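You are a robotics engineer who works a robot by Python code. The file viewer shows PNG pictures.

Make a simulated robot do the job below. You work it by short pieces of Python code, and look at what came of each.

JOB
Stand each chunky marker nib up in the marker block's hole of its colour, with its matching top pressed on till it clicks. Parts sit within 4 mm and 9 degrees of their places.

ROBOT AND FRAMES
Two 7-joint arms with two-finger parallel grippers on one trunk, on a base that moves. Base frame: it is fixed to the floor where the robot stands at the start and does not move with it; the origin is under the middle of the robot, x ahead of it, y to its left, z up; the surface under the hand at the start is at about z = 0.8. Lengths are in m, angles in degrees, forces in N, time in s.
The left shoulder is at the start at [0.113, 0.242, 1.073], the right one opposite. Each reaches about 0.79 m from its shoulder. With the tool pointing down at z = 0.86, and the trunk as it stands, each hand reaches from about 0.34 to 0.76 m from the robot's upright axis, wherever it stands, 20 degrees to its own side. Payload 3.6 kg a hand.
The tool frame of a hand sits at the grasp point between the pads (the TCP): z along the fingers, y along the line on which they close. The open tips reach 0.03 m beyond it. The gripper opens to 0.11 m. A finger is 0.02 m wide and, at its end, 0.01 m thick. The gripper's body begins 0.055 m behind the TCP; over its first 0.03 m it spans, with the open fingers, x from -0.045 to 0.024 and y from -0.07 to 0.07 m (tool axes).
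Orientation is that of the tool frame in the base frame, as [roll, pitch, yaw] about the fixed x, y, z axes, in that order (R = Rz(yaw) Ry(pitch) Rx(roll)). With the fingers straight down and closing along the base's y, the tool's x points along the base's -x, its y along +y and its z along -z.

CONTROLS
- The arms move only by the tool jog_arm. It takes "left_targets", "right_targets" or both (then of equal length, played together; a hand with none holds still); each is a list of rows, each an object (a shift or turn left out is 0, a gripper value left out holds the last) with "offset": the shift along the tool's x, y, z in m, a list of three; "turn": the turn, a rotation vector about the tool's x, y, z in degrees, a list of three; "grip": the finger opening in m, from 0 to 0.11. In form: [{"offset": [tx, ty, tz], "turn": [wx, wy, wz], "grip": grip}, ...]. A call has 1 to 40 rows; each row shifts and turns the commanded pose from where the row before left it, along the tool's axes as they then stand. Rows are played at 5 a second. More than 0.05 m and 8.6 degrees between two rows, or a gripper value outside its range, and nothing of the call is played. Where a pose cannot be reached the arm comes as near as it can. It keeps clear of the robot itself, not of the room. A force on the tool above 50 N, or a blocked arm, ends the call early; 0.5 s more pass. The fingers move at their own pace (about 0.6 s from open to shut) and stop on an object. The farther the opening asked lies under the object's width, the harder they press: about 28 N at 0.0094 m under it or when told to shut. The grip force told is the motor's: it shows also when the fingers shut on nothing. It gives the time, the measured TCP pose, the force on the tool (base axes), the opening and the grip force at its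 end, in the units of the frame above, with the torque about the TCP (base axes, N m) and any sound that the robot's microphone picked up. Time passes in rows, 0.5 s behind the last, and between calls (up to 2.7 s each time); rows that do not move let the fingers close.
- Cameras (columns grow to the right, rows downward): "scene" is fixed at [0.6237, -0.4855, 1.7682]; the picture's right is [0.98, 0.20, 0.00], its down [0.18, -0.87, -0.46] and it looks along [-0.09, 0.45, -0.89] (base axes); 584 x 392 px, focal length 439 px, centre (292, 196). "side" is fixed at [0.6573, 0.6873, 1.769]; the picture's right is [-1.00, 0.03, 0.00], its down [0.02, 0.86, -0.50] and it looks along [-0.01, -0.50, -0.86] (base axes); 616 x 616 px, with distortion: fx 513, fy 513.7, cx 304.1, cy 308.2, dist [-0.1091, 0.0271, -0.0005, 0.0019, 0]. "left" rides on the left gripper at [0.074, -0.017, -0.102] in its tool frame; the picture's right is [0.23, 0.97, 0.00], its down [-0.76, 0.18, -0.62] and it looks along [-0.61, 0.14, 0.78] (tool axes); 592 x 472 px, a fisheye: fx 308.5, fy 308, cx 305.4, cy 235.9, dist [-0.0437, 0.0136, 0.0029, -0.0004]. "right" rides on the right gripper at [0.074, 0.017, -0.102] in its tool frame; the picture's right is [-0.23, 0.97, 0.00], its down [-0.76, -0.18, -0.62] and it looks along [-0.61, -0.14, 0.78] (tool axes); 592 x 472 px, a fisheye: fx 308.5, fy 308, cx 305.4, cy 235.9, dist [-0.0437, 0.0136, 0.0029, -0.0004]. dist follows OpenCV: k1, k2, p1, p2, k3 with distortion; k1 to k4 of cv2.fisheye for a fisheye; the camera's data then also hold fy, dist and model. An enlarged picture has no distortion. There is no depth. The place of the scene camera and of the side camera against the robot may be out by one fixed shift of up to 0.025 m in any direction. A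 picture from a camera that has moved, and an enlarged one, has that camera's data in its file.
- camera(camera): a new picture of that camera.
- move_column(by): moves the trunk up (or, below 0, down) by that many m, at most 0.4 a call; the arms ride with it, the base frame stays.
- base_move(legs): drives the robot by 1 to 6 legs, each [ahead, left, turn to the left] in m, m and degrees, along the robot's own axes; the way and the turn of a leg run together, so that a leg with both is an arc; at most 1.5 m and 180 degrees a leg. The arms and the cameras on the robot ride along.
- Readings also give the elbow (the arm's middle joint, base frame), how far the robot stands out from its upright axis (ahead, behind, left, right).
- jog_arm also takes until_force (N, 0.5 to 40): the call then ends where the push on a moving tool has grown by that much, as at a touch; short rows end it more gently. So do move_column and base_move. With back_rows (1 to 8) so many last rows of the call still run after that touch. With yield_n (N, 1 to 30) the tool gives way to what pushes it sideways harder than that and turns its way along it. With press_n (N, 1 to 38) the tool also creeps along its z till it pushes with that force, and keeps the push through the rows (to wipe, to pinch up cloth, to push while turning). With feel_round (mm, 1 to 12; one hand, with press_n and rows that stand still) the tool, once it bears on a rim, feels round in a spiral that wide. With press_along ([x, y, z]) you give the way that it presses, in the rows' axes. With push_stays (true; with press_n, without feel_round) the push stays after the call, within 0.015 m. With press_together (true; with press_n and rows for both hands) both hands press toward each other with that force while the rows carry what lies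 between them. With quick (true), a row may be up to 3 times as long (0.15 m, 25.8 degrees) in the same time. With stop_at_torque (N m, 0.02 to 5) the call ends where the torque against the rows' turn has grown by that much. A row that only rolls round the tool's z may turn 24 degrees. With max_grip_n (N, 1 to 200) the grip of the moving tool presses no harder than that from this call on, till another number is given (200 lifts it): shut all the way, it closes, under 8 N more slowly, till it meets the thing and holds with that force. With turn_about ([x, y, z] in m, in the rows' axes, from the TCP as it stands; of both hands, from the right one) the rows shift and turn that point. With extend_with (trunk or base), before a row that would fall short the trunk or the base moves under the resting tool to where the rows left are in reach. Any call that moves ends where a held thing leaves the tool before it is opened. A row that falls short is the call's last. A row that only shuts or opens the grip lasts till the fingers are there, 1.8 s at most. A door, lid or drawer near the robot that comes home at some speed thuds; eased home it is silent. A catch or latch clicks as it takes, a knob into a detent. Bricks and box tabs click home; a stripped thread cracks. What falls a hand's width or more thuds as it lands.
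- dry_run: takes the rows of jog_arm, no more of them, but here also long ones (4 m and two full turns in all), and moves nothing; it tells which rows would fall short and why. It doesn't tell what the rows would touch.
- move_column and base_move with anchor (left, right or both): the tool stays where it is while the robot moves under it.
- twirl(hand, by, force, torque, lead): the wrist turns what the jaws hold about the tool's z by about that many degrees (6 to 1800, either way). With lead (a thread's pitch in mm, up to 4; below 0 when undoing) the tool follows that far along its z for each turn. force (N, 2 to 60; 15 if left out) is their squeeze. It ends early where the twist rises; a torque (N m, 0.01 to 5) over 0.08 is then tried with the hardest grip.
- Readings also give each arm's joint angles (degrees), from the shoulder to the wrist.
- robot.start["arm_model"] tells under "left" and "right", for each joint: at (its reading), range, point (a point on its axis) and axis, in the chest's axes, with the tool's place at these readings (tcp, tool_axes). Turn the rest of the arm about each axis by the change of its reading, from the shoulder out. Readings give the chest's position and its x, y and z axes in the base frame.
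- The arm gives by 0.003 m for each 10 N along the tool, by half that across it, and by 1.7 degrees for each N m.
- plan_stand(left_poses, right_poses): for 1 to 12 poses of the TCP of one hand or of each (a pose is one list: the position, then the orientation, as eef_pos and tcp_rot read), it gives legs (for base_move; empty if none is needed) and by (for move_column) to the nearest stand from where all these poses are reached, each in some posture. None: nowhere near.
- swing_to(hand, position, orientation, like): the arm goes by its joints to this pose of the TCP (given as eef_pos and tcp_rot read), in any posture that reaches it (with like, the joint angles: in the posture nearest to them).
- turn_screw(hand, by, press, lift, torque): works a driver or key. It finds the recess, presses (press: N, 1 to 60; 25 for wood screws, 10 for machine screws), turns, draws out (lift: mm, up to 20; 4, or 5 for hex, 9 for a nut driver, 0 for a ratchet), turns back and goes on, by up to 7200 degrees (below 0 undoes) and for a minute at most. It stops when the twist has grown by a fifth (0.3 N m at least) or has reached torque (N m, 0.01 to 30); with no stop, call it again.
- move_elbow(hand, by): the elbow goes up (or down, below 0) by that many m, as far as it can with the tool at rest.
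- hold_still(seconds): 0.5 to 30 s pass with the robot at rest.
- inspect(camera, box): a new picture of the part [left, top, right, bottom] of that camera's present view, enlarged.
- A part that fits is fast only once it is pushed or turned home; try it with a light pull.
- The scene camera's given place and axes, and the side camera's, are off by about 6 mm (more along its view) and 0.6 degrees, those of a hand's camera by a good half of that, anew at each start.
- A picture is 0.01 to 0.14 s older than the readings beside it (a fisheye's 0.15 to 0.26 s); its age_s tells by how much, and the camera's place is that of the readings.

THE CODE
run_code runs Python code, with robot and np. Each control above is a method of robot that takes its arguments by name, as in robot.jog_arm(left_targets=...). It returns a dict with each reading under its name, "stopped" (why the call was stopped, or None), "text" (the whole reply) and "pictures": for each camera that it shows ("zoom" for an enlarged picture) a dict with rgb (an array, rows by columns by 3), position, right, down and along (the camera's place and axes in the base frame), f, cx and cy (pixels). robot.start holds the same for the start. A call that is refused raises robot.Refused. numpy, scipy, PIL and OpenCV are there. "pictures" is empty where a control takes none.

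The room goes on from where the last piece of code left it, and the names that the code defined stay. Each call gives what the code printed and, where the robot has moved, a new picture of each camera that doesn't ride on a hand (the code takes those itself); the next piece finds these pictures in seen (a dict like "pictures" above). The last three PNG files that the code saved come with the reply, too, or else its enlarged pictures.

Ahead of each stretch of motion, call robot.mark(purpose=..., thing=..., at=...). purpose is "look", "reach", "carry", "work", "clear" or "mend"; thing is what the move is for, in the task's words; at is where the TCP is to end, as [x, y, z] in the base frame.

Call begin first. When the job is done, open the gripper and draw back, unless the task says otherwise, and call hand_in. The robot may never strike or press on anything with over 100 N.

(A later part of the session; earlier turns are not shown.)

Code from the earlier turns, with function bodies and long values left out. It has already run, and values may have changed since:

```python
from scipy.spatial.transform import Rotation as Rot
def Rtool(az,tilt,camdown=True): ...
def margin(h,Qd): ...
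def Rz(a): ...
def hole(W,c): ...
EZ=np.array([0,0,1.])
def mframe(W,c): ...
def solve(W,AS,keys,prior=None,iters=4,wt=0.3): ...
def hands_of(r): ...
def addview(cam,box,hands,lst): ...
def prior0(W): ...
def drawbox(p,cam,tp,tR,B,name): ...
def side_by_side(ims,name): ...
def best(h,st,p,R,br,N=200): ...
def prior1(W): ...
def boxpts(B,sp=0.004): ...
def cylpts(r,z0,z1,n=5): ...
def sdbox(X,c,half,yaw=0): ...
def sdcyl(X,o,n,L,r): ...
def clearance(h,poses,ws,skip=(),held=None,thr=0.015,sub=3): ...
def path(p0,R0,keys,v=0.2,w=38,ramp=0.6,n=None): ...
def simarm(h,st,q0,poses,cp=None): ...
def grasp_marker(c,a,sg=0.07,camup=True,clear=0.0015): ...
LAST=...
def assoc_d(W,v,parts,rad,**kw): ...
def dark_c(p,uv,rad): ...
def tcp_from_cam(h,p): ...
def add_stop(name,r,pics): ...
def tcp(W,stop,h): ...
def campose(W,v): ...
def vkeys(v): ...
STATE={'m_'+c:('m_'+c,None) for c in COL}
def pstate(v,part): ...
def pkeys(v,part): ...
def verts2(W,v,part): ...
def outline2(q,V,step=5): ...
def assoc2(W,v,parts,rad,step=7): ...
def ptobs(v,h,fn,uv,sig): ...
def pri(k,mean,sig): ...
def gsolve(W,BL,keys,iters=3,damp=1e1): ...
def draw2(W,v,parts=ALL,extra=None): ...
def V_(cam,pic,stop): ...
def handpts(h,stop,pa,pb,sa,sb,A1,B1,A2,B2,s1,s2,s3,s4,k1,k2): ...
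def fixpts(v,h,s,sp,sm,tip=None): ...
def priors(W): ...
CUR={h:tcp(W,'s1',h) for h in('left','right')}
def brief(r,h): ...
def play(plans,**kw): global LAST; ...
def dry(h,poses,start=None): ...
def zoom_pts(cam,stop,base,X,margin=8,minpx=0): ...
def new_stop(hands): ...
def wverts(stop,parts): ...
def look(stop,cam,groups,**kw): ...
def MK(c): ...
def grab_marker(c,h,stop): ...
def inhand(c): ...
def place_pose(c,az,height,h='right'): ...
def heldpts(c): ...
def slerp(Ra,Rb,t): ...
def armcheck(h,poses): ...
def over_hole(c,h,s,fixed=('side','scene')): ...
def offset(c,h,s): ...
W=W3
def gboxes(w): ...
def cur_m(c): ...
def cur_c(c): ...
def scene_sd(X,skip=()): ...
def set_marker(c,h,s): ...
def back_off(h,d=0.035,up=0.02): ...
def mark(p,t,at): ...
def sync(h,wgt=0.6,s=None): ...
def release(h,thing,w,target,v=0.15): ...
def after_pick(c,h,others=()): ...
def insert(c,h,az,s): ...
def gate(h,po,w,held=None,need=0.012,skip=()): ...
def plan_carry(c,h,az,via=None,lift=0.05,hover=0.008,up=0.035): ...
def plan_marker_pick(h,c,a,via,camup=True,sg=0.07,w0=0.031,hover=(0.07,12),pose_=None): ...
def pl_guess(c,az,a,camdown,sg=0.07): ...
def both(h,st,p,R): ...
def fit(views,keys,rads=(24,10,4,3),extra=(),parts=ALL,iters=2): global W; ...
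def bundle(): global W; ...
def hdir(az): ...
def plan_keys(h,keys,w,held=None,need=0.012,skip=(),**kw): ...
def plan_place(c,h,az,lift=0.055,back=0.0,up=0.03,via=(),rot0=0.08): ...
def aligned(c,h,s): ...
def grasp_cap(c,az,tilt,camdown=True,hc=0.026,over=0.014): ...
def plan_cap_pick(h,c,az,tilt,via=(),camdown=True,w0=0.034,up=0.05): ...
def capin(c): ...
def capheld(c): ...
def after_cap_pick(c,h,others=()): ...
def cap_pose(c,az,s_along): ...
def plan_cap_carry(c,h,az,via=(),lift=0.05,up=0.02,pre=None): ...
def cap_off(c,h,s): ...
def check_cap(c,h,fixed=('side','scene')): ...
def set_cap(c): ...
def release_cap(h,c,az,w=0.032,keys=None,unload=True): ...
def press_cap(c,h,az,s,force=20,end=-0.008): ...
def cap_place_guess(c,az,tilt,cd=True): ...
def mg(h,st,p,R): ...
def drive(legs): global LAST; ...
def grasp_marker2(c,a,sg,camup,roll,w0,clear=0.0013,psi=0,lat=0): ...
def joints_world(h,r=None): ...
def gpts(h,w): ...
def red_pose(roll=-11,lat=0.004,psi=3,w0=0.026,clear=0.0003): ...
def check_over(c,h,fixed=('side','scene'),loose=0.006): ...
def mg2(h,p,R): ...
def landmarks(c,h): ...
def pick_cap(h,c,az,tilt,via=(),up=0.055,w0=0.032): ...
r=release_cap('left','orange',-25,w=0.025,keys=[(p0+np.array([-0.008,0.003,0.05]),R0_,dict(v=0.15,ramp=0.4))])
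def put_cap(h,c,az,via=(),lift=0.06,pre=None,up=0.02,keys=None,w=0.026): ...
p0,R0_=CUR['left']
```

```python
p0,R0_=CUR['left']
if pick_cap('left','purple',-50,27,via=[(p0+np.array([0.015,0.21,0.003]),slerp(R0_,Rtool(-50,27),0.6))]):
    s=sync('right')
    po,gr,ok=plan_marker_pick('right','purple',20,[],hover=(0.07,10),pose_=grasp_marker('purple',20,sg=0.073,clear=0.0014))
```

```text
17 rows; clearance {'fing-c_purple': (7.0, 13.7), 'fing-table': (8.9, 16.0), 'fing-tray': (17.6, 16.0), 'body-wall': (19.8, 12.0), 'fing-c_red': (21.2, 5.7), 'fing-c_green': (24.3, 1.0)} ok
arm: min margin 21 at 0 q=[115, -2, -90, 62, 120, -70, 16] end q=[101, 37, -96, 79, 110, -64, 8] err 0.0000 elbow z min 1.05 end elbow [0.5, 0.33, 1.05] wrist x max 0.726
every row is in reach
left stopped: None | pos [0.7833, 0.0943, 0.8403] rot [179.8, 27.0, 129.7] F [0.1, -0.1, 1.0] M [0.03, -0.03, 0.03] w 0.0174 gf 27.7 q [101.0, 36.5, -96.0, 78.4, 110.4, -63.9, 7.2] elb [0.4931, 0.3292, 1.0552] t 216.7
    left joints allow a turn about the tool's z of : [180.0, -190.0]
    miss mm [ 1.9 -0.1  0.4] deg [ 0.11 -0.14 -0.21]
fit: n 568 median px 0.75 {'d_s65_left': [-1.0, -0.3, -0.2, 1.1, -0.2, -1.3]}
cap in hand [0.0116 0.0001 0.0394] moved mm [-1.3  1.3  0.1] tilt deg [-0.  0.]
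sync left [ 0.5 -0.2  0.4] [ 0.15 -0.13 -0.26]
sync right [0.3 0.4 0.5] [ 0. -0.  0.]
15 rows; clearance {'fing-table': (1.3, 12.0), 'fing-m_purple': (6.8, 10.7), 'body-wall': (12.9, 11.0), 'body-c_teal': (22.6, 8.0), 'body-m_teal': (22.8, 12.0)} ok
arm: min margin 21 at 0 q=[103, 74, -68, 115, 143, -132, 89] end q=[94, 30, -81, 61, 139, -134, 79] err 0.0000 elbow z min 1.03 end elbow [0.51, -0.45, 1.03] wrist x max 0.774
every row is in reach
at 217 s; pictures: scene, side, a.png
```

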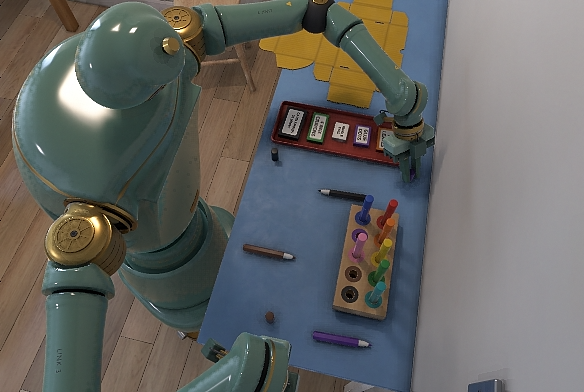

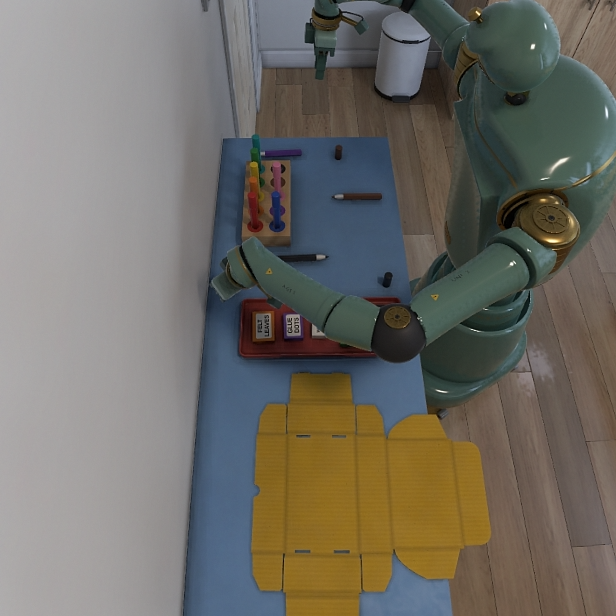

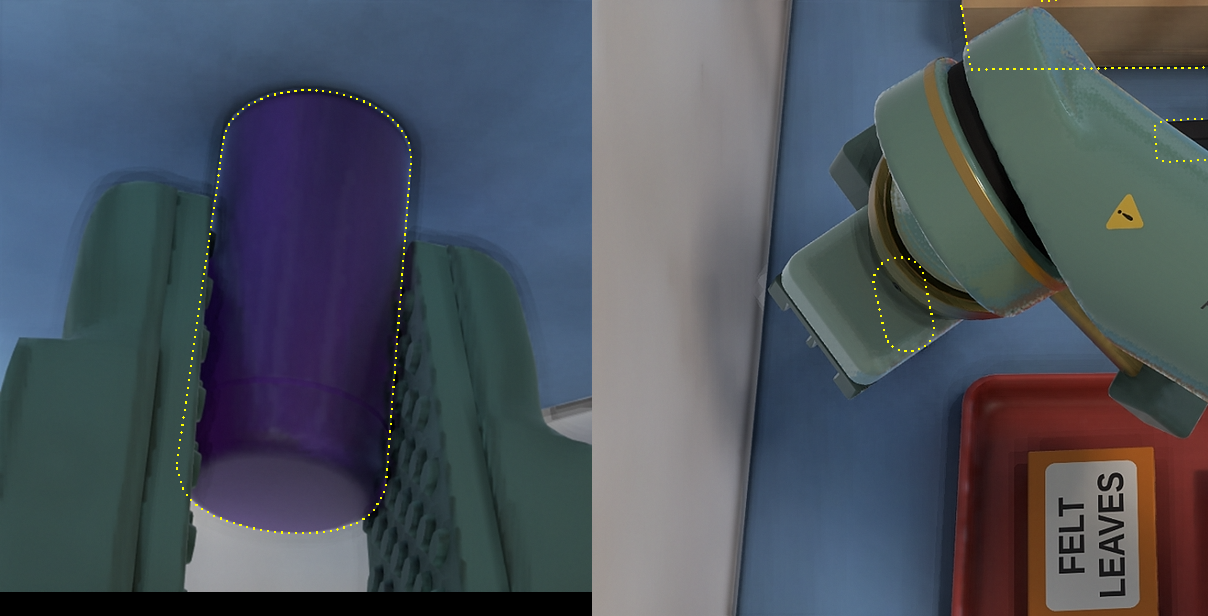

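```python
_sd0=scene_sd
def scene_sd(X,skip=()):
    D=_sd0(X,skip); D['switch']=sdbox(X,np.array([0.83,-0.452,1.195]),np.array([0.012,0.047,0.047])); return D
po,gr,ok=plan_marker_pick('right','purple',19,[],hover=(0.07,10),pose_=grasp_marker('purple',19,sg=0.073,clear=0.0014))
if ok:
    mark('reach','purple marker',po[-1][0]); r=play({'right':(po,gr)})
    s,vs=after_pick('purple','right',[[('cap','brown')],[('block',0)]]); sync('right',s=s)
    az=5; p0,R0_=CUR['right']; pp,Rp=place_pose('purple',az,0.008)
    keys=[(p0+np.array([-0.02,0,0.06]),slerp(R0_,Rp,0.08),dict(v=0.12)),(np.array([0.62,-0.27,0.945]),slerp(R0_,Rp,0.5)),(pp-0.055*hdir(az)+0.025*EZ,Rp),(pp+0.012*EZ,Rp,dict(v=0.1)),(pp,Rp,dict(v=0.06))]
    po,ok=plan_keys('right',keys,0.0165,heldpts('purple')); print('seated',clearance('right',[(pp-0.036*EZ,Rp)],0.027,thr=0.03))
```

```text
15 rows; clearance {'fing-table': (1.3, 12.0), 'fing-m_purple': (6.8, 10.7), 'body-wall': (16.5, 11.3), 'body-c_teal': (22.6, 8.3), 'body-m_teal': (22.7, 12.0)} ok
arm: min margin 21 at 0 q=[103, 74, -68, 115, 143, -132, 89] end q=[93, 31, -81, 63, 138, -133, 79] err 0.0000 elbow z min 1.02 end elbow [0.51, -0.45, 1.03] wrist x max 0.770
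every row is in reach
right stopped: None | pos [0.7076, -0.3275, 0.8329] rot [179.9, -18.9, -177.5] F [0.0, 0.4, -0.1] M [-0.02, -0.02, -0.04] w 0.0163 gf 28.0 q [91.9, 30.9, -77.3, 63.5, 137.7, -135.6, 81.4] elb [0.5102, -0.4527, 1.0218] t 220.2
    right joints allow a turn about the tool's z of : [120.0, -270.0]
    miss mm [-0.6  1.6  0.2] deg [ 0.1  -0.1   0.03]
fit: n 1083 median px 0.39 {'d_s67_right': [0.4, -1.1, -0.7, -0.6, -0.1, -0.1]}
in hand: butt [ 0.0693 -0.0004  0.0497] moved mm [ 0.5  1.  -1.4] axis [-0.948  0.006 -0.317] hex x [0.   1.   0.02]
sync right [ 0.2  0.3 -0.2] [ 0.04 -0.09 -0.  ]
21 rows; clearance {'held-table': (3.2, 0.0), 'fing-table': (5.5, 0.0), 'held-block': (7.8, 20.0), 'fing-c_blue': (15.2, 19.0), 'fing-c_pink': (16.0, 18.0), 'fing-m_blue': (16.1, 20.0), 'fing-m_pink': (17.0, 20.0), 'body-wall': (19.6, 0.0), 'body-c_teal': (21.3, 2.3), 'body-m_teal': (22.3, 1.3)} ok
arm: min margin 4 at 12 q=[92, 34, -82, 140, 75, -130, 136] end q=[93, 23, -96, 125, 45, -121, 137] err 0.0000 elbow z min 1.00 end elbow [0.52, -0.41, 1.01] wrist x max 0.767
every row is in reach
seated {'fing-m_blue': (10.3, 0.0), 'fing-m_pink': (11.1, 0.0), 'fing-c_pink': (13.7, 0.0), 'fing-c_blue': (14.9, 0.0), 'cam-table': (25.0, 0.0)}
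at 220 s; pictures: scene, side, a.png
```

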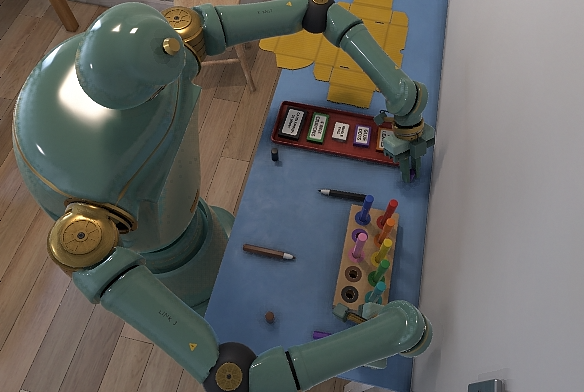

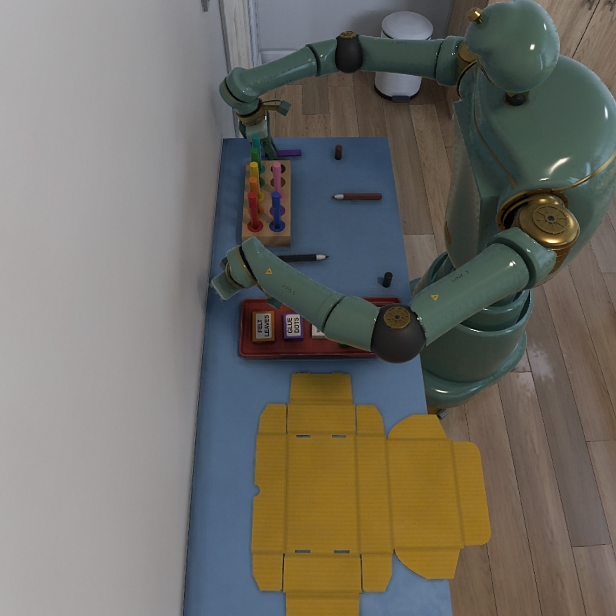

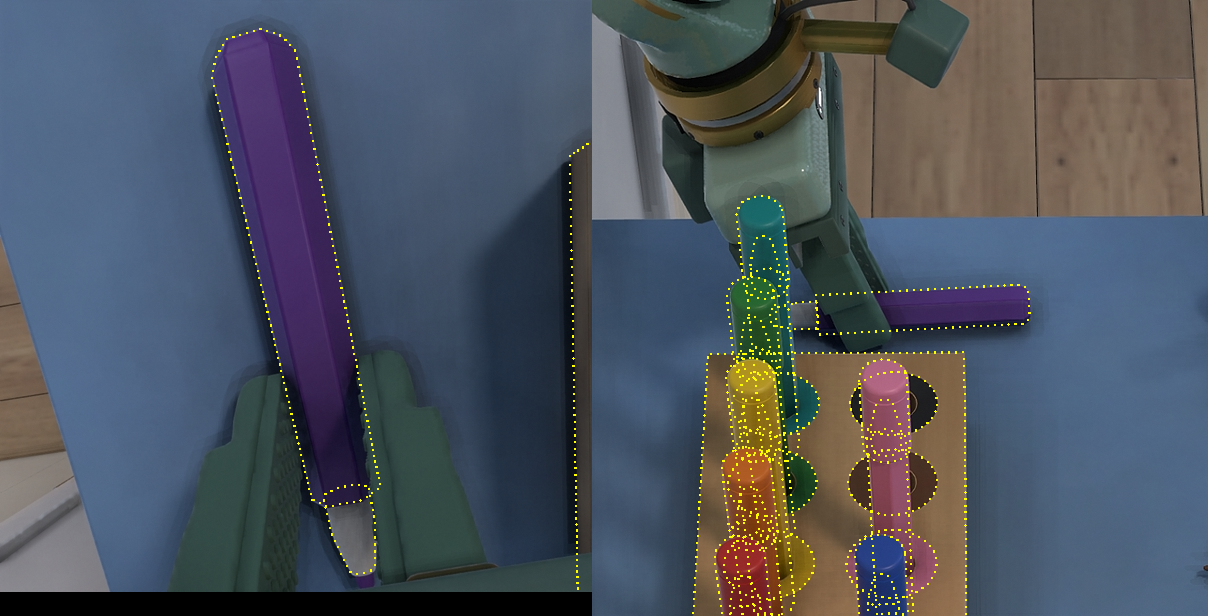

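```python
keys=[(p0+np.array([-0.02,0,0.06]),slerp(R0_,Rp,0.08),dict(v=0.12)),(np.array([0.62,-0.27,0.945]),slerp(R0_,Rp,0.4)),(pp-0.05*hdir(az)+0.03*EZ,slerp(R0_,Rp,0.86)),(pp+0.014*EZ,Rp,dict(v=0.1)),(pp,Rp,dict(v=0.06))]
po,ok=plan_keys('right',keys,0.0165,heldpts('purple'))
if ok:
    mark('carry','purple marker',pp-0.036*EZ); play({'right':(po,None)}); s,vs=check_over('purple','right')
    if aligned('purple','right',s): s,d=insert('purple','right',az,s)
```

```text
20 rows; clearance {'held-table': (2.9, 0.0), 'fing-table': (5.1, 0.0), 'held-block': (7.8, 19.0), 'fing-c_blue': (15.2, 18.0), 'fing-c_pink': (16.0, 17.0), 'fing-m_blue': (16.1, 19.0), 'fing-m_pink': (17.0, 19.0), 'body-wall': (19.4, 0.0), 'body-c_teal': (21.0, 2.3), 'body-m_teal': (22.4, 1.3)} ok
arm: min margin 9 at 12 q=[99, 28, -84, 135, 83, -129, 140] end q=[94, 22, -97, 125, 45, -121, 138] err 0.0000 elbow z min 1.01 end elbow [0.53, -0.41, 1.01] wrist x max 0.767
every row is in reach
right stopped: None | pos [0.6623, -0.1064, 0.9284] rot [179.1, 71.3, -176.4] F [-0.6, -0.2, 0.9] M [-0.01, -0.01, -0.04] w 0.0163 gf 28.1 q [92.6, 22.2, -95.9, 124.9, 45.4, -121.4, 136.9] elb [0.5247, -0.4091, 1.0037] t 224.6
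    right joints allow a turn about the tool's z of : [120.0, -360.0]
    miss mm [-0.1  1.3 -0.5] deg [-0.05  0.23 -0.44]
fit: n 1118 median px 0.26 {'d_s68_right': [0.7, -0.3, -0.3, 0.3, 0.2, 0.0]}
butt - hole mm [0.2 0.6 7.4] lean deg [0.12 0.01]
right stopped: stopped in row 11 (right hand): the force on the tool changed by as much as was asked; the commanded pose now lies on the row's line, as far along as the tool got | pos [0.6618, -0.1077, 0.8933] rot [178.8, 71.6, -175.9] F [-0.9, -0.3, 0.0] M [-0.01, 0.05, -0.02] w 0.0163 gf 27.9 q [89.8, 22.3, -100.4, 122.9, 38.1, -117.9, 137.9] elb [0.52, -0.4092, 0.9935] t 227.5
    right joints allow a turn about the tool's z of : [120.0, -360.0]
    stopped in row 11 (right hand) : the force on the tool changed by as much as was asked; the commanded pose now lies on the row's line, as far along as the tool got
    miss mm [-0.9  0.3  4.4] deg [ 0.12 -0.18  0.33]
depth mm 27.6
fit: n 1488 median px 0.43 {'d_s69_right': [-1.0, -0.1, -0.7, -0.2, 0.4, 0.8]}
butt - hole mm [ -0.9   0.1 -27.9] lean deg [-0.23 -0.09]
at 227 s; pictures: scene, side, a.png, b.png
```

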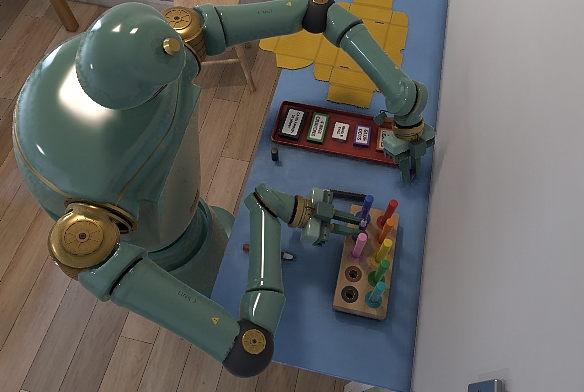

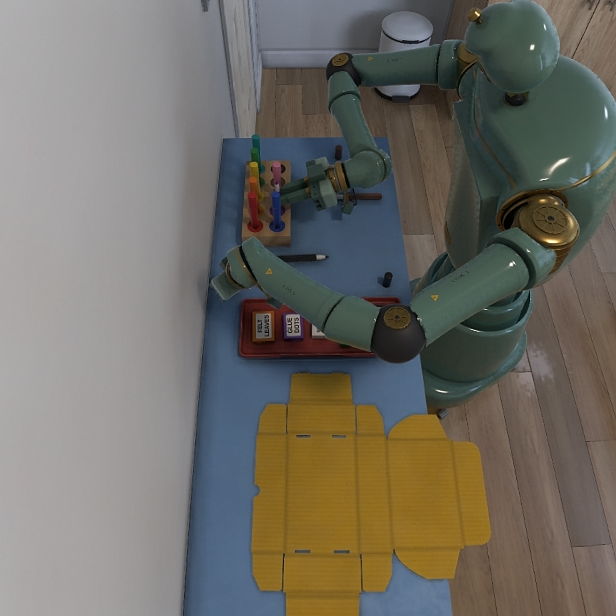

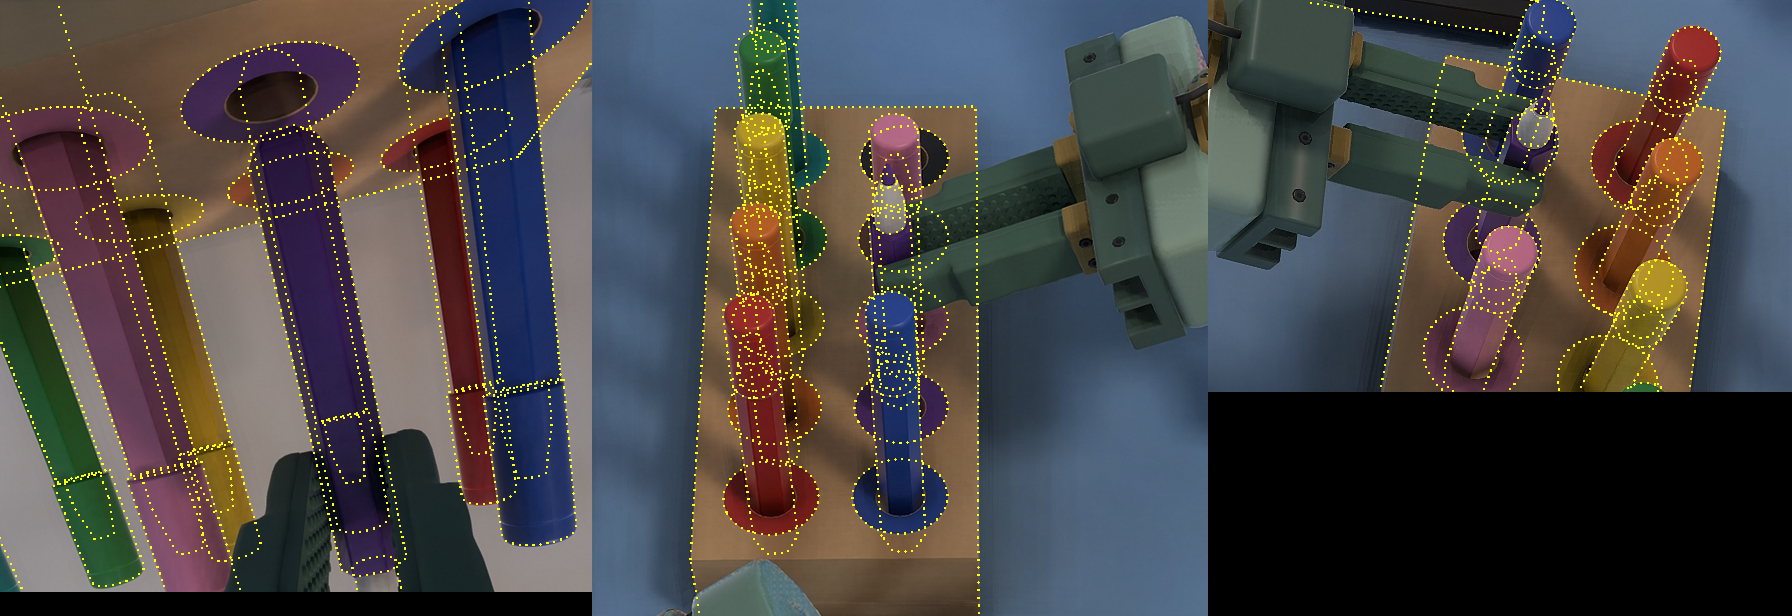

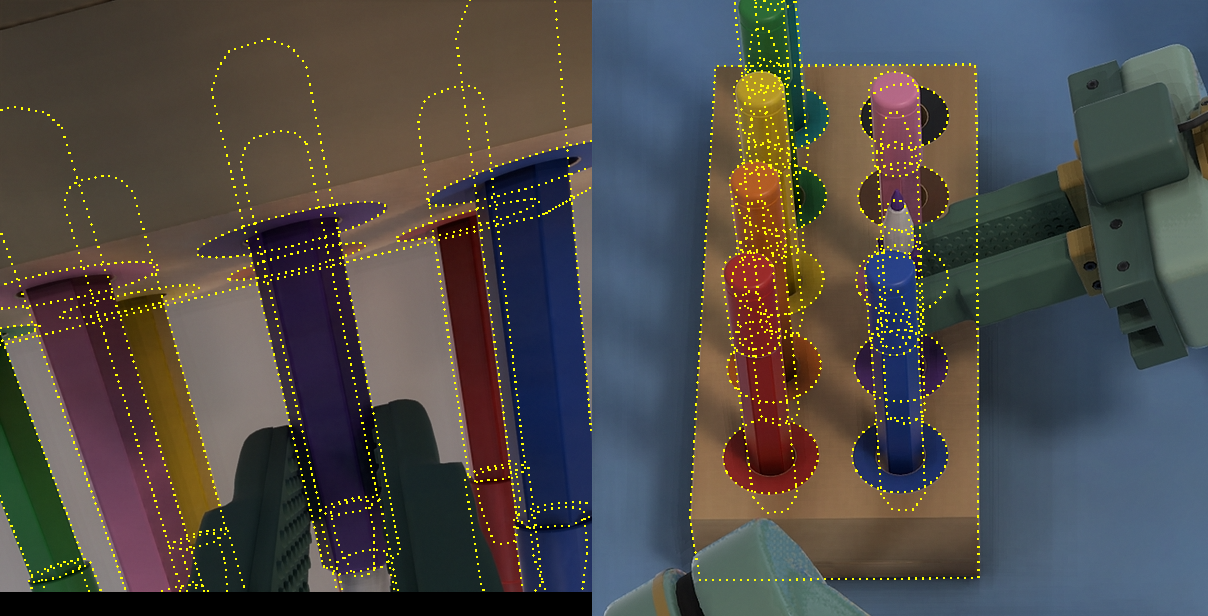

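```python
set_marker('purple','right',s)
r=release('right','purple marker',0.029,back_off('right',0.035,0.02)); s=sync('right')
po,gr,ok=plan_marker_pick('right','brown',26,[],w0=0.031,hover=(0.065,14),pose_=grasp_marker('brown',26,clear=0.0014))
if ok:
    mark('reach','brown marker',po[-1][0]); r=play({'right':(po,gr)})
    s,vs=after_pick('brown','right',[[('cap','brown')],MK('black')]); sync('right',s=s)
    az=12; p0,R0_=CUR['right']; pp,Rp=place_pose('brown',az,0.008)
    keys=[(p0+np.array([0.01,0,0.055]),slerp(R0_,Rp,0.08),dict(v=0.12)),(pp-0.04*hdir(az)+0.03*EZ,slerp(R0_,Rp,0.86)),(pp+0.014*EZ,Rp,dict(v=0.1)),(pp,Rp,dict(v=0.06))]
    po,ok=plan_keys('right',keys,0.0165,heldpts('brown')); print('seated',clearance('right',[(pp-0.036*EZ,Rp)],0.029,thr=0.03))
```

```text
release {'fing-m_purple': (5.5, 0.0), 'fing-m_blue': (9.6, 0.0), 'fing-m_pink': (9.8, 1.0), 'fing-c_pink': (11.3, 1.3)}
right stopped: None | pos [0.628, -0.1097, 0.9124] rot [178.7, 71.8, -176.1] F [-0.1, 0.2, -0.9] M [-0.03, 0.03, 0.02] w 0.0292 gf 0.1 q [86.3, 22.4, -96.1, 130.3, 43.6, -130.0, 140.5] elb [0.5144, -0.408, 0.9767] t 228.9
    right joints allow a turn about the tool's z of : [120.0, -360.0]
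    miss mm [ 0.2  1.3 -0.1] deg [ 0.17 -0.38  0.23]
sync right [ 0.3  0.6 -0.2] [ 0.14 -0.33  0.26]
21 rows; clearance {'fing-table': (1.3, 18.0), 'fing-m_brown': (6.8, 18.0), 'fing-c_pink': (21.2, 0.0), 'fing-m_pink': (22.1, 0.0)} ok
arm: min margin 10 at 4 q=[85, 24, -80, 134, 83, -139, 143] end q=[87, 30, -81, 108, 143, -123, 123] err 0.0000 elbow z min 0.97 end elbow [0.5, -0.45, 0.99] wrist x max 0.598
every row is in reach
right stopped: None | pos [0.5136, -0.1772, 0.8323] rot [179.8, -26.1, 180.0] F [0.9, 0.1, 1.1] M [-0.02, -0.01, 0.0] w 0.0164 gf 27.8 q [83.9, 30.3, -77.9, 108.6, 144.5, -127.7, 125.7] elb [0.4989, -0.4496, 0.9803] t 233.6
    right joints allow a turn about the tool's z of : [100.0, -320.0]
    miss mm [-1.4 -1.8 -0.1] deg [0.18 0.1  0.23]
fit: n 258 median px 0.36 {'d_s71_right': [0.2, 0.2, -0.7, 0.1, 0.5, -0.2]}
in hand: butt [0.0623 0.0025 0.0546] moved mm [ 0.8 -0.2 -4.6] axis [-0.893  0.024 -0.45 ] hex x [0.02 1.   0.01]
sync right [-0.9 -2.3  0.1] [0.13 0.13 0.22]
19 rows; clearance {'fing-table': (6.0, 0.0), 'held-table': (6.3, 0.0), 'held-block': (7.8, 18.0), 'fing-c_pink': (20.1, 17.0), 'fing-m_pink': (20.8, 18.0)} ok
arm: min margin 5 at 13 q=[76, 42, -59, 139, 73, -118, 108] end q=[67, 42, -62, 134, 41, -98, 96] err 0.0000 elbow z min 0.93 end elbow [0.44, -0.51, 0.93] wrist x max 0.597
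every row is in reach
seated {'fing-m_pink': (14.1, 0.0), 'fing-c_pink': (20.6, 0.0), 'fing-m_teal': (28.2, 0.0), 'fing-block': (28.7, 0.0)}
at 234 s; pictures: scene, side, a.png
```

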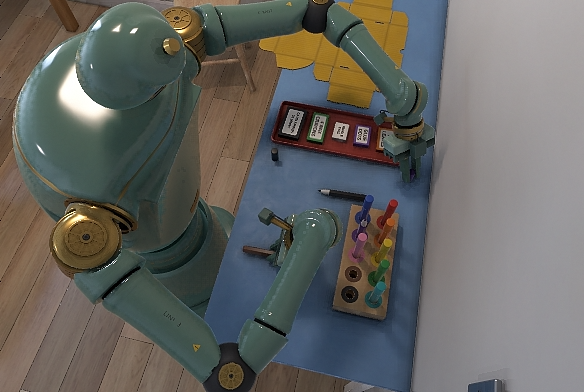

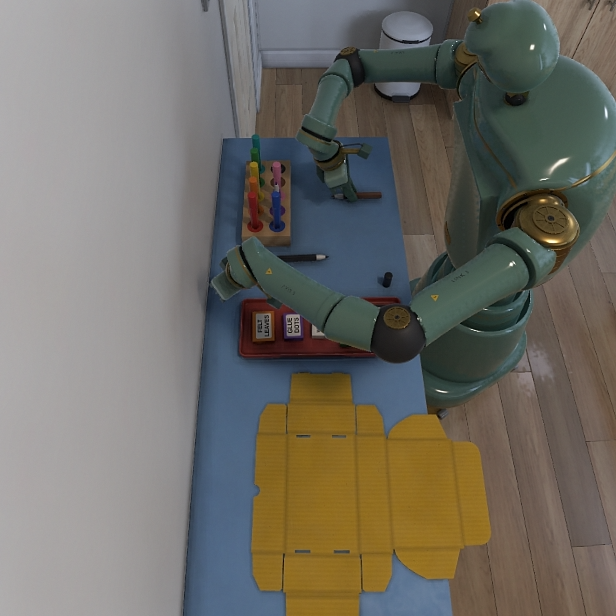

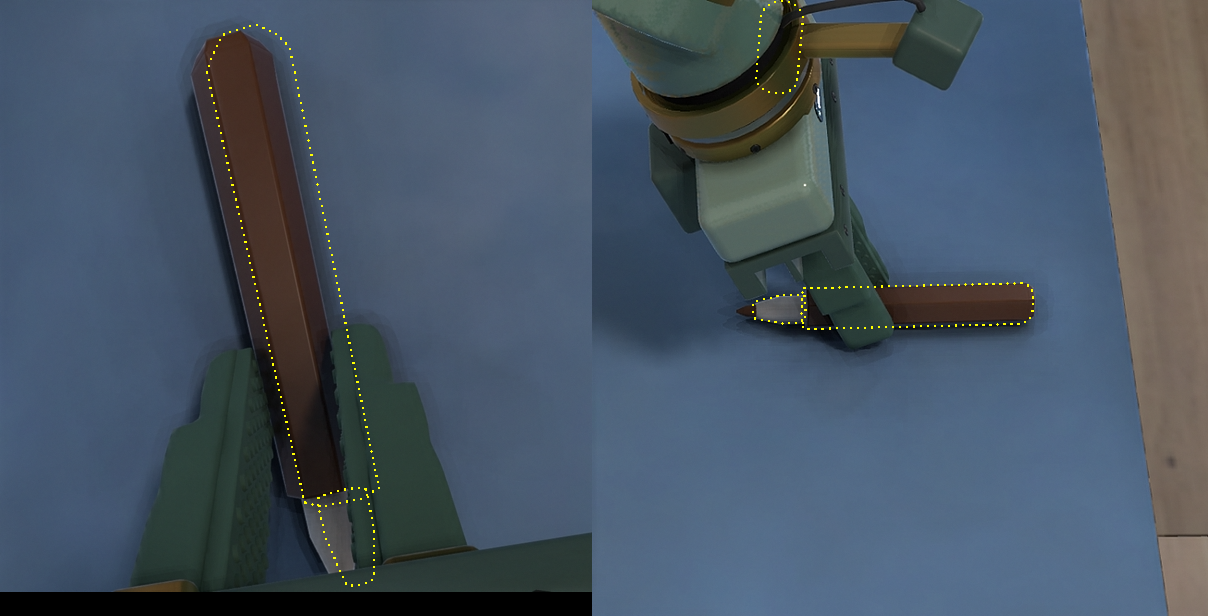

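```python
def grab_marker(c,h,stop):
    o,Rm=mframe(W,c); p,R=tcp(W,stop,h); ot=R.T@(o-p); Rt=R.T@Rm; n=Rt[:,2]; n2=np.array([n[0],0,n[2]]); n2/=np.linalg.norm(n2); ot[1]=0
    W['h_'+c]=np.r_[ot,Rot.from_matrix(Rot.align_vectors([n2],[n])[0].as_matrix()@Rt).as_rotvec()]; STATE['m_'+c]=('h_'+c,h)
W[f'd_{s}_right'][:]=0; grab_marker('brown','right',s)
fit(vs,['h_brown',f'd_{s}_right'],rads=(10,5,3)); o,Rm=inhand('brown'); print(o.round(4),Rm[:,2].round(3))
side_by_side([draw2(W,vs[0]),draw2(W,vs[-1])],'c.png')
az=12; p0,R0_=CUR['right']; pp,Rp=place_pose('brown',az,0.008)
keys=[(p0+np.array([0.015,0,0.055]),slerp(R0_,Rp,0.08),dict(v=0.12)),(pp-0.03*hdir(az)+0.032*EZ,slerp(R0_,Rp,0.82)),(pp+0.014*EZ,Rp,dict(v=0.1)),(pp,Rp,dict(v=0.06))]
po,ok=plan_keys('right',keys,0.0165,heldpts('brown'))
if ok and abs(o[1])<0.001:
    mark('carry','brown marker',pp-0.036*EZ); play({'right':(po,None)}); s,vs=check_over('brown','right')
    if aligned('brown','right',s): s,d=insert('brown','right',az,s)
```

```text
fit: n 307 median px 0.38 {'d_s71_right': [0.2, 0.2, -0.7, 0.1, 0.4, -0.4]}
[ 0.0621 -0.0016  0.0583] [-0.901  0.018 -0.434]
18 rows; clearance {'held-table': (3.0, 0.0), 'fing-table': (6.1, 0.0), 'held-block': (7.8, 17.0), 'fing-c_pink': (15.9, 16.0), 'fing-m_pink': (18.1, 17.0)} ok
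arm: min margin 7 at 13 q=[74, 41, -59, 137, 66, -115, 104] end q=[66, 42, -63, 135, 39, -99, 96] err 0.0000 elbow z min 0.93 end elbow [0.43, -0.51, 0.93] wrist x max 0.597
every row is in reach
at 234 s; pictures: scene, side, c.png
```

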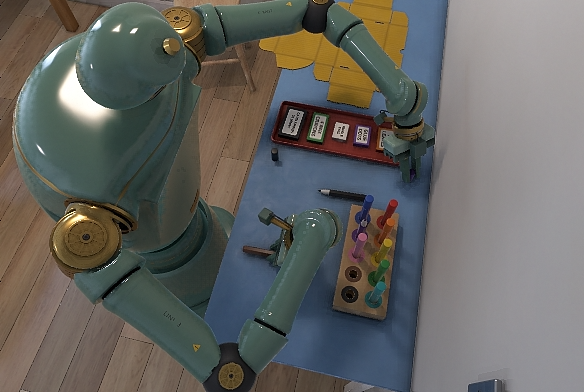

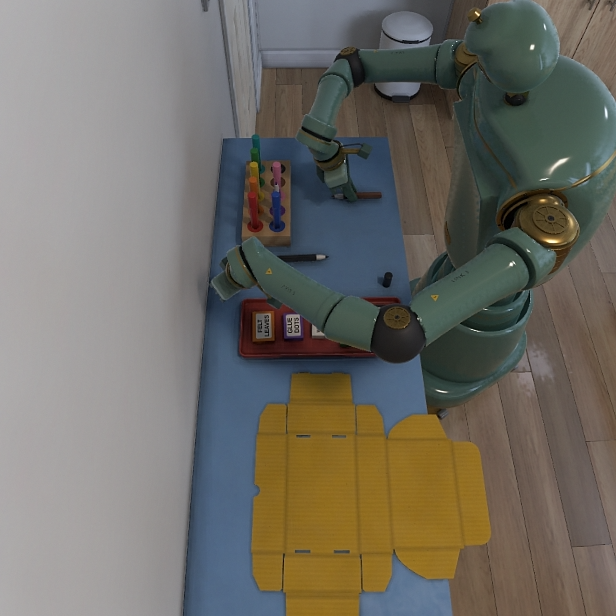

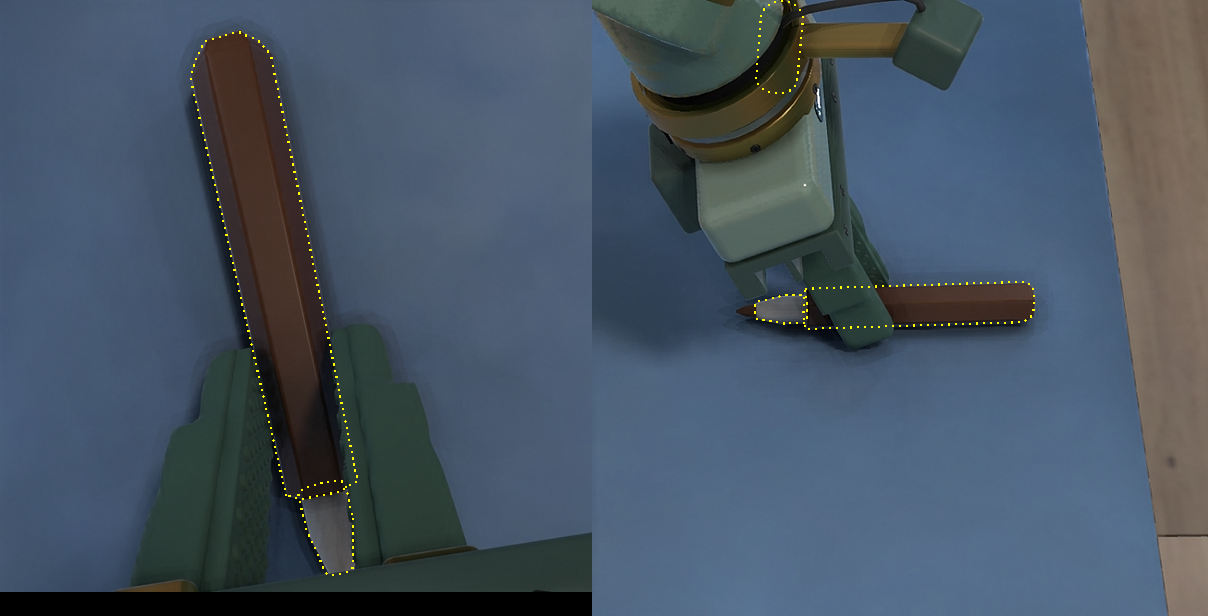

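```python
if ok:
    mark('carry','brown marker',pp-0.036*EZ); play({'right':(po,None)}); s,vs=check_over('brown','right',loose=0.012)
    if aligned('brown','right',s): s,d=insert('brown','right',az,s)
```

```text
right stopped: None | pos [0.6608, -0.1994, 0.9295] rot [178.1, 64.3, -170.4] F [-0.1, -0.6, 0.2] M [0.02, 0.0, -0.03] w 0.0159 gf 28.0 q [61.9, 40.2, -58.3, 135.8, 39.5, -100.4, 93.2] elb [0.4272, -0.4976, 0.9127] t 237.5
    right joints allow a turn about the tool's z of : [140.0, -330.0]
    miss mm [-0.8  1.1  0.9] deg [-0.19 -0.07 -0.2 ]
fit: n 1224 median px 0.21 {'d_s72_right': [0.3, -0.7, 1.1, -0.6, -0.2, 0.3]}
butt - hole mm [-1.1  0.4  9.9] lean deg [-0.25 -0.14]
right stopped: stopped in row 11 (right hand): the force on the tool changed by as much as was asked; the commanded pose now lies on the row's line, as far along as the tool got | pos [0.6626, -0.1999, 0.8939] rot [178.5, 64.3, -169.6] F [-0.2, -1.2, 2.1] M [-0.09, -0.09, -0.02] w 0.0159 gf 27.8 q [57.8, 41.3, -61.0, 133.1, 30.8, -92.8, 91.4] elb [0.4135, -0.5037, 0.9006] t 240.1
    right joints allow a turn about the tool's z of : [140.0, -330.0]
    stopped in row 11 (right hand) : the force on the tool changed by as much as was asked; the commanded pose now lies on the row's line, as far along as the tool got
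    miss mm [0.3 1.2 5.1] deg [ 0.02 -0.31  0.08]
depth mm 26.9
fit: n 1518 median px 0.35 {'d_s73_right': [0.5, -0.3, -1.0, -0.6, 1.1, 0.1]}
butt - hole mm [  1.1   0.2 -28. ] lean deg [-0.28  0.01]
at 240 s; pictures: scene, side, a.png, b.png
```

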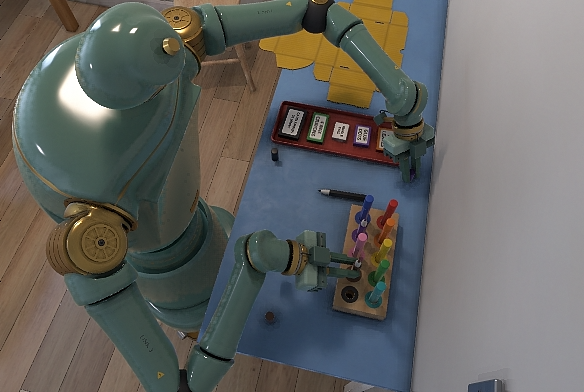

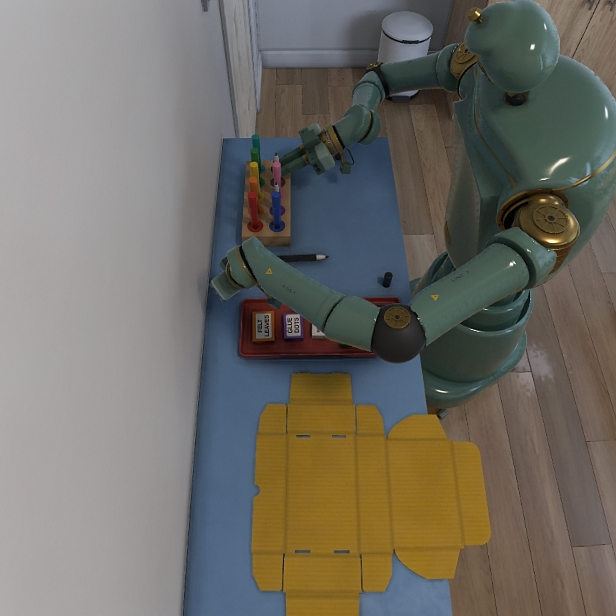

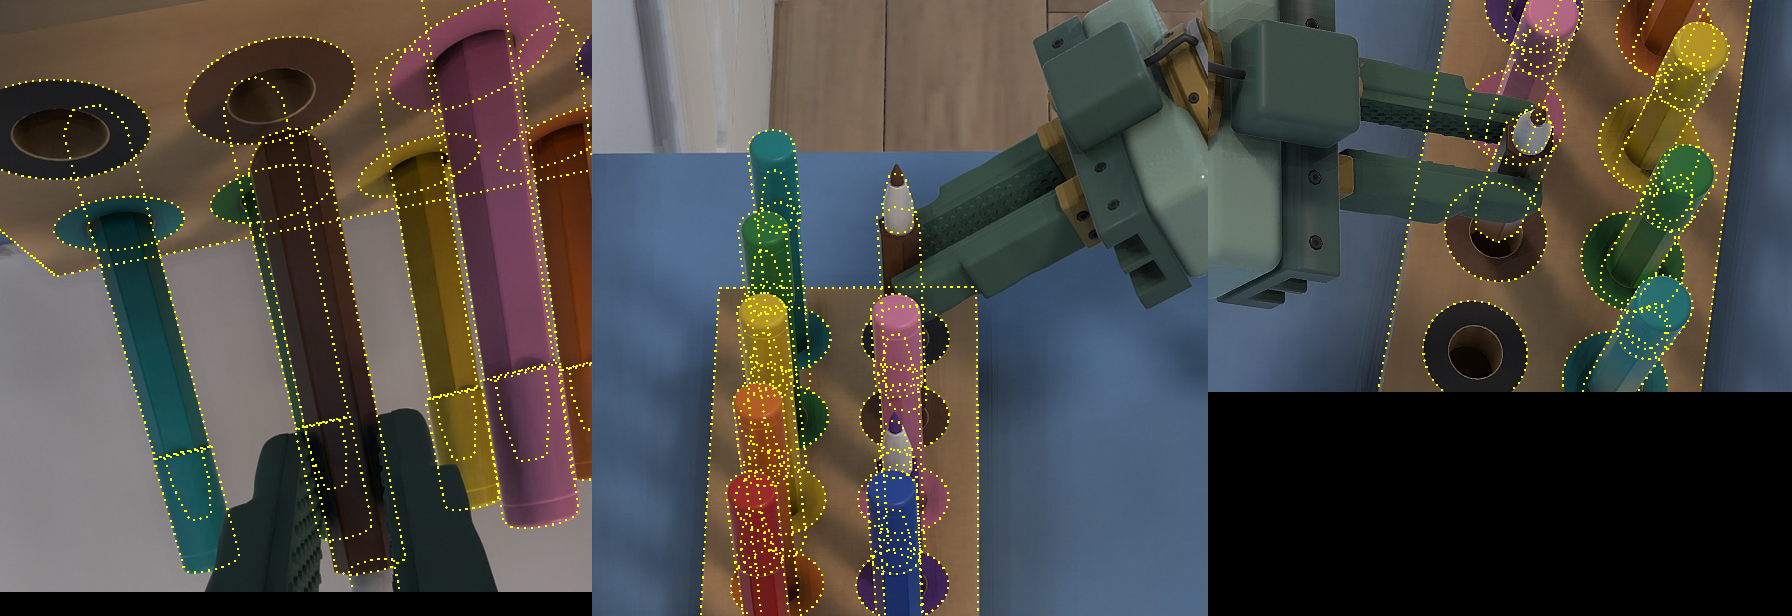

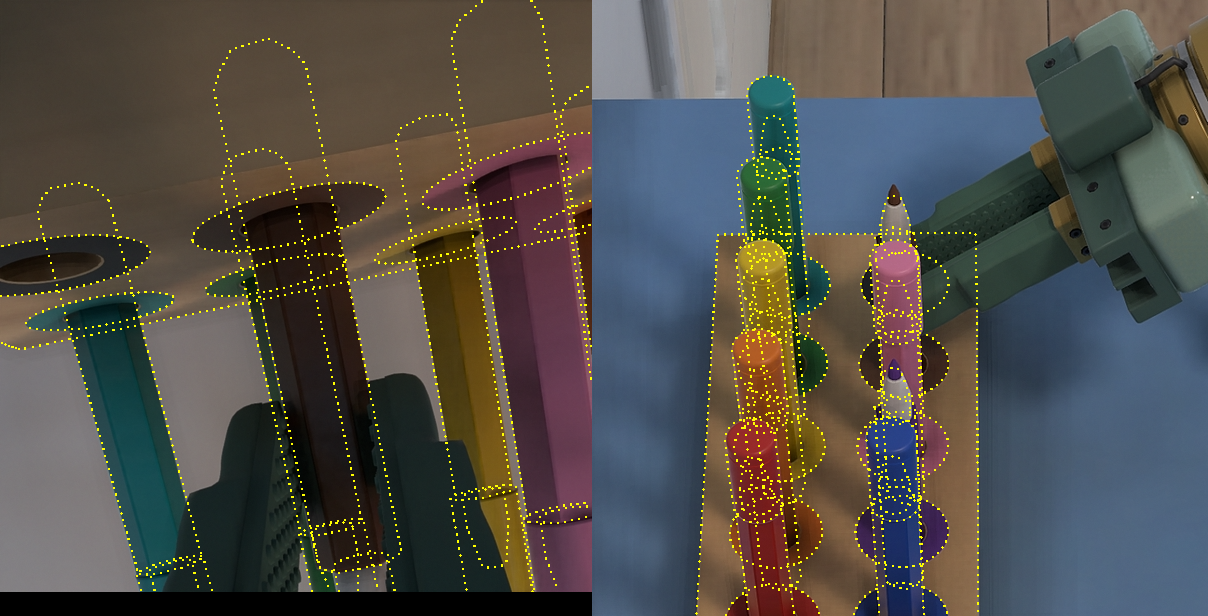

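```python
set_marker('brown','right',s)
def segpts(a,b,n=12): return a+np.linspace(0,1,n)[:,None]*(b-a)
def armcheck(h,poses,q0=None,ret=False):
    cp=np.array(LAST['chest position']); cR=Rot.from_matrix(np.array(LAST['chest axes']).T).as_matrix()
    Qs,Ps,Es=simarm(h,None,LAST[h+'_joint angles'] if q0 is None else q0,poses,cp=(cp,cR)); mg_=margin(h,Qs); i=np.argmin(mg_)
    o='left' if h=='right' else 'right'; Po,_=joints_world(o); other=np.concatenate([segpts(Po[1],Po[3]),segpts(Po[3],Po[5]),segpts(Po[5],np.array(LAST[o+'_eef_pos']))])
    best_=(9,None); dm=9
    for k,P in enumerate(Ps):
        X=np.concatenate([segpts(P[1],P[3]),segpts(P[3],P[5])])
        for nm,v in scene_sd(X).items():
            if v.min()-0.055<best_[0]: best_=(round(v.min()-0.055,3),nm,k)
        p,R=poses[k]; Xa=np.concatenate([X,segpts(P[5],p),[p+R@[0.08,0,-0.115]]]); dm=min(dm,np.linalg.norm(Xa[:,None]-other[None],axis=2).min())
    txt=f'arm: min margin {mg_[i]:.0f} at {i} q={Qs[i].round().astype(int).tolist()} end q={Qs[-1].round().astype(int).tolist()} err {Es.max():.4f} elbow z min {Ps[:,3,2].min():.2f} end elbow {Ps[-1,3].round(2).tolist()} links-room {best_} to other arm axis {dm:.3f}'
    return (txt,Qs[-1]) if ret else txt
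p0,R0_=CUR['right']; pb=back_off('right',0.03,0.025); seq0=path(p0,R0_,[(pb,R0_)])
for cu in (False,True):
    pg,Rg=grasp_marker('black',30,camup=cu,clear=0.0014)
    mid=slerp(R0_,Rtool(2,30),0.6)
    if cu: mid=mid@Rot.from_euler('z',90,degrees=True).as_matrix()
    seq=seq0+path(pb,R0_,[(np.array([0.60,-0.10,0.94]),mid),(pg+0.06*EZ,Rg),(pg,Rg)]); t,q=armcheck('right',seq,ret=True); print('pick camup',cu,t)
    for az in (30,60,90):
        pp,Rp=pl_guess('black',az,30,cu); rv=Rot.from_matrix(Rg.T@Rp).as_rotvec(degrees=True)
        seq=path(pg,Rg,[(pg+[-0.02,0,0.07],Rg),(np.array([0.59,-0.2,0.96]),slerp(Rg,Rp,0.6)),(pp+0.04*EZ-0.04*hdir(az),Rp),(pp,Rp)]); t,q2=armcheck('right',seq,q0=q,ret=True); print('  place',az,rv.round(),t)
```

```text
pick camup False arm: min margin 3 at 2 q=[57, 42, -59, 141, 37, -102, 95] end q=[73, -3, -74, 98, 77, -134, 129] err 0.0000 elbow z min 0.87 end elbow [0.5, -0.27, 0.92] links-room (np.float64(0.019), 'table', 6) to other arm axis 0.190
  place 30 [-41.  28. 153.] arm: min margin 0 at 9 q=[86, 24, -68, 126, 97, -120, 172] end q=[37, -23, 22, 132, 59, -130, 172] err 0.1931 elbow z min 0.80 end elbow [0.37, -0.21, 0.82] links-room (np.float64(-0.042), 'table', 20) to other arm axis 0.194
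  place 60 [-34.  51. 126.] arm: min margin 5 at 24 q=[66, 63, -55, 114, 108, -45, 167] end q=[66, 63, -55, 114, 108, -45, 167] err 0.0000 elbow z min 0.92 end elbow [0.37, -0.59, 0.99] links-room (np.float64(0.043), 'c_brown', 0) to other arm axis 0.194
  place 90 [-26.  68.  97.] arm: min margin 15 at 19 q=[69, 50, -40, 87, 149, -98, 146] end q=[65, 46, -40, 88, 142, -92, 144] err 0.0000 elbow z min 0.92 end elbow [0.42, -0.53, 0.94] links-room (np.float64(0.043), 'c_brown', 0) to other arm axis 0.194
pick camup True arm: min margin 0 at 17 q=[35, -23, -35, 127, 31, -151, 167] end q=[22, -23, -16, 109, -24, -121, 172] err 0.3881 elbow z min 0.80 end elbow [0.29, -0.19, 0.8] links-room (np.float64(-0.048), 'table', 12) to other arm axis 0.181
  place 30 [ 41. -28. 153.] arm: min margin 0 at 0 q=[23, -23, -16, 110, -25, -123, 172] end q=[167, 21, 147, 144, -18, -51, 172] err 0.4768 elbow z min 0.80 end elbow [0.39, -0.45, 1.32] links-room (np.float64(-0.021), 'table', 3) to other arm axis 0.184
  place 60 [ 34. -51. 126.] arm: min margin 0 at 0 q=[23, -23, -16, 110, -25, -123, 172] end q=[159, 15, 147, 123, -79, -53, 172] err 0.4743 elbow z min 0.80 end elbow [0.43, -0.41, 1.3] links-room (np.float64(-0.024), 'table', 3) to other arm axis 0.184
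  place 90 [ 26. -68.  97.] arm: min margin 0 at 0 q=[23, -23, -16, 110, -25, -123, 172] end q=[140, -1, 147, 91, -80, -99, 172] err 0.4682 elbow z min 0.80 end elbow [0.5, -0.33, 1.23] links-room (np.float64(-0.024), 'table', 3) to other arm axis 0.183
at 240 s; pictures: none, as the robot has not moved
```

```python
r=release('right','brown marker',0.030,back_off('right',0.025,0.025))
pg,Rg=grasp_marker('black',30,camup=False,clear=0.0014)
mark('reach','black marker',pg)
r=robot.move_elbow(hand='right',by=0.14); LAST=r; brief(r,'right'); s=sync('right')
p0,R0_=CUR['right']
po,gr,ok=plan_marker_pick('right','black',30,[(np.array([0.605,-0.15,0.93]),slerp(R0_,Rg,0.45))],camup=False,w0=0.031,hover=(0.055,30),pose_=(pg,Rg))
```

```text
release {'fing-m_brown': (5.8, 0.0), 'fing-m_pink': (10.0, 0.0)}
right stopped: None | pos [0.6379, -0.2039, 0.9193] rot [178.3, 64.2, -169.6] F [0.6, 0.2, 0.0] M [0.03, -0.01, -0.04] w 0.0301 gf 0.1 q [57.5, 41.7, -58.0, 140.1, 37.1, -101.7, 93.9] elb [0.4136, -0.5065, 0.9051] t 241.6
    right joints allow a turn about the tool's z of : [140.0, -330.0]
    miss mm [0.1 2.4 2. ] deg [ 0.09 -0.2   0.26]
right stopped: None | pos [0.6376, -0.2044, 0.9186] rot [177.5, 64.0, -170.5] F [0.4, -0.4, 0.4] M [0.02, -0.01, 0.04] w 0.0301 gf 0.0 q [98.5, 47.3, -101.2, 139.9, 39.1, -95.6, 122.8] elb [0.4591, -0.5281, 1.0431] t 243.2
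sync right [0.2 1.2 1.7] [0.36 0.1  0.09]
15 rows; clearance {'fing-table': (1.3, 12.0), 'fing-m_black': (6.8, 11.7), 'fing-m_brown': (16.1, 0.0), 'fing-c_pink': (22.6, 0.0), 'fing-m_pink': (24.5, 0.0), 'fing-block': (24.9, 10.7)} ok
arm: min margin 4 at 0 q=[99, 46, -100, 140, 43, -98, 124] end q=[95, 0, -95, 99, 86, -111, 135] err 0.0000 elbow z min 1.02 end elbow [0.54, -0.28, 1.02] links-room (np.float64(0.108), 'c_pink', 14) to other arm axis 0.190
every row is in reach
at 243 s; pictures: scene, side
```

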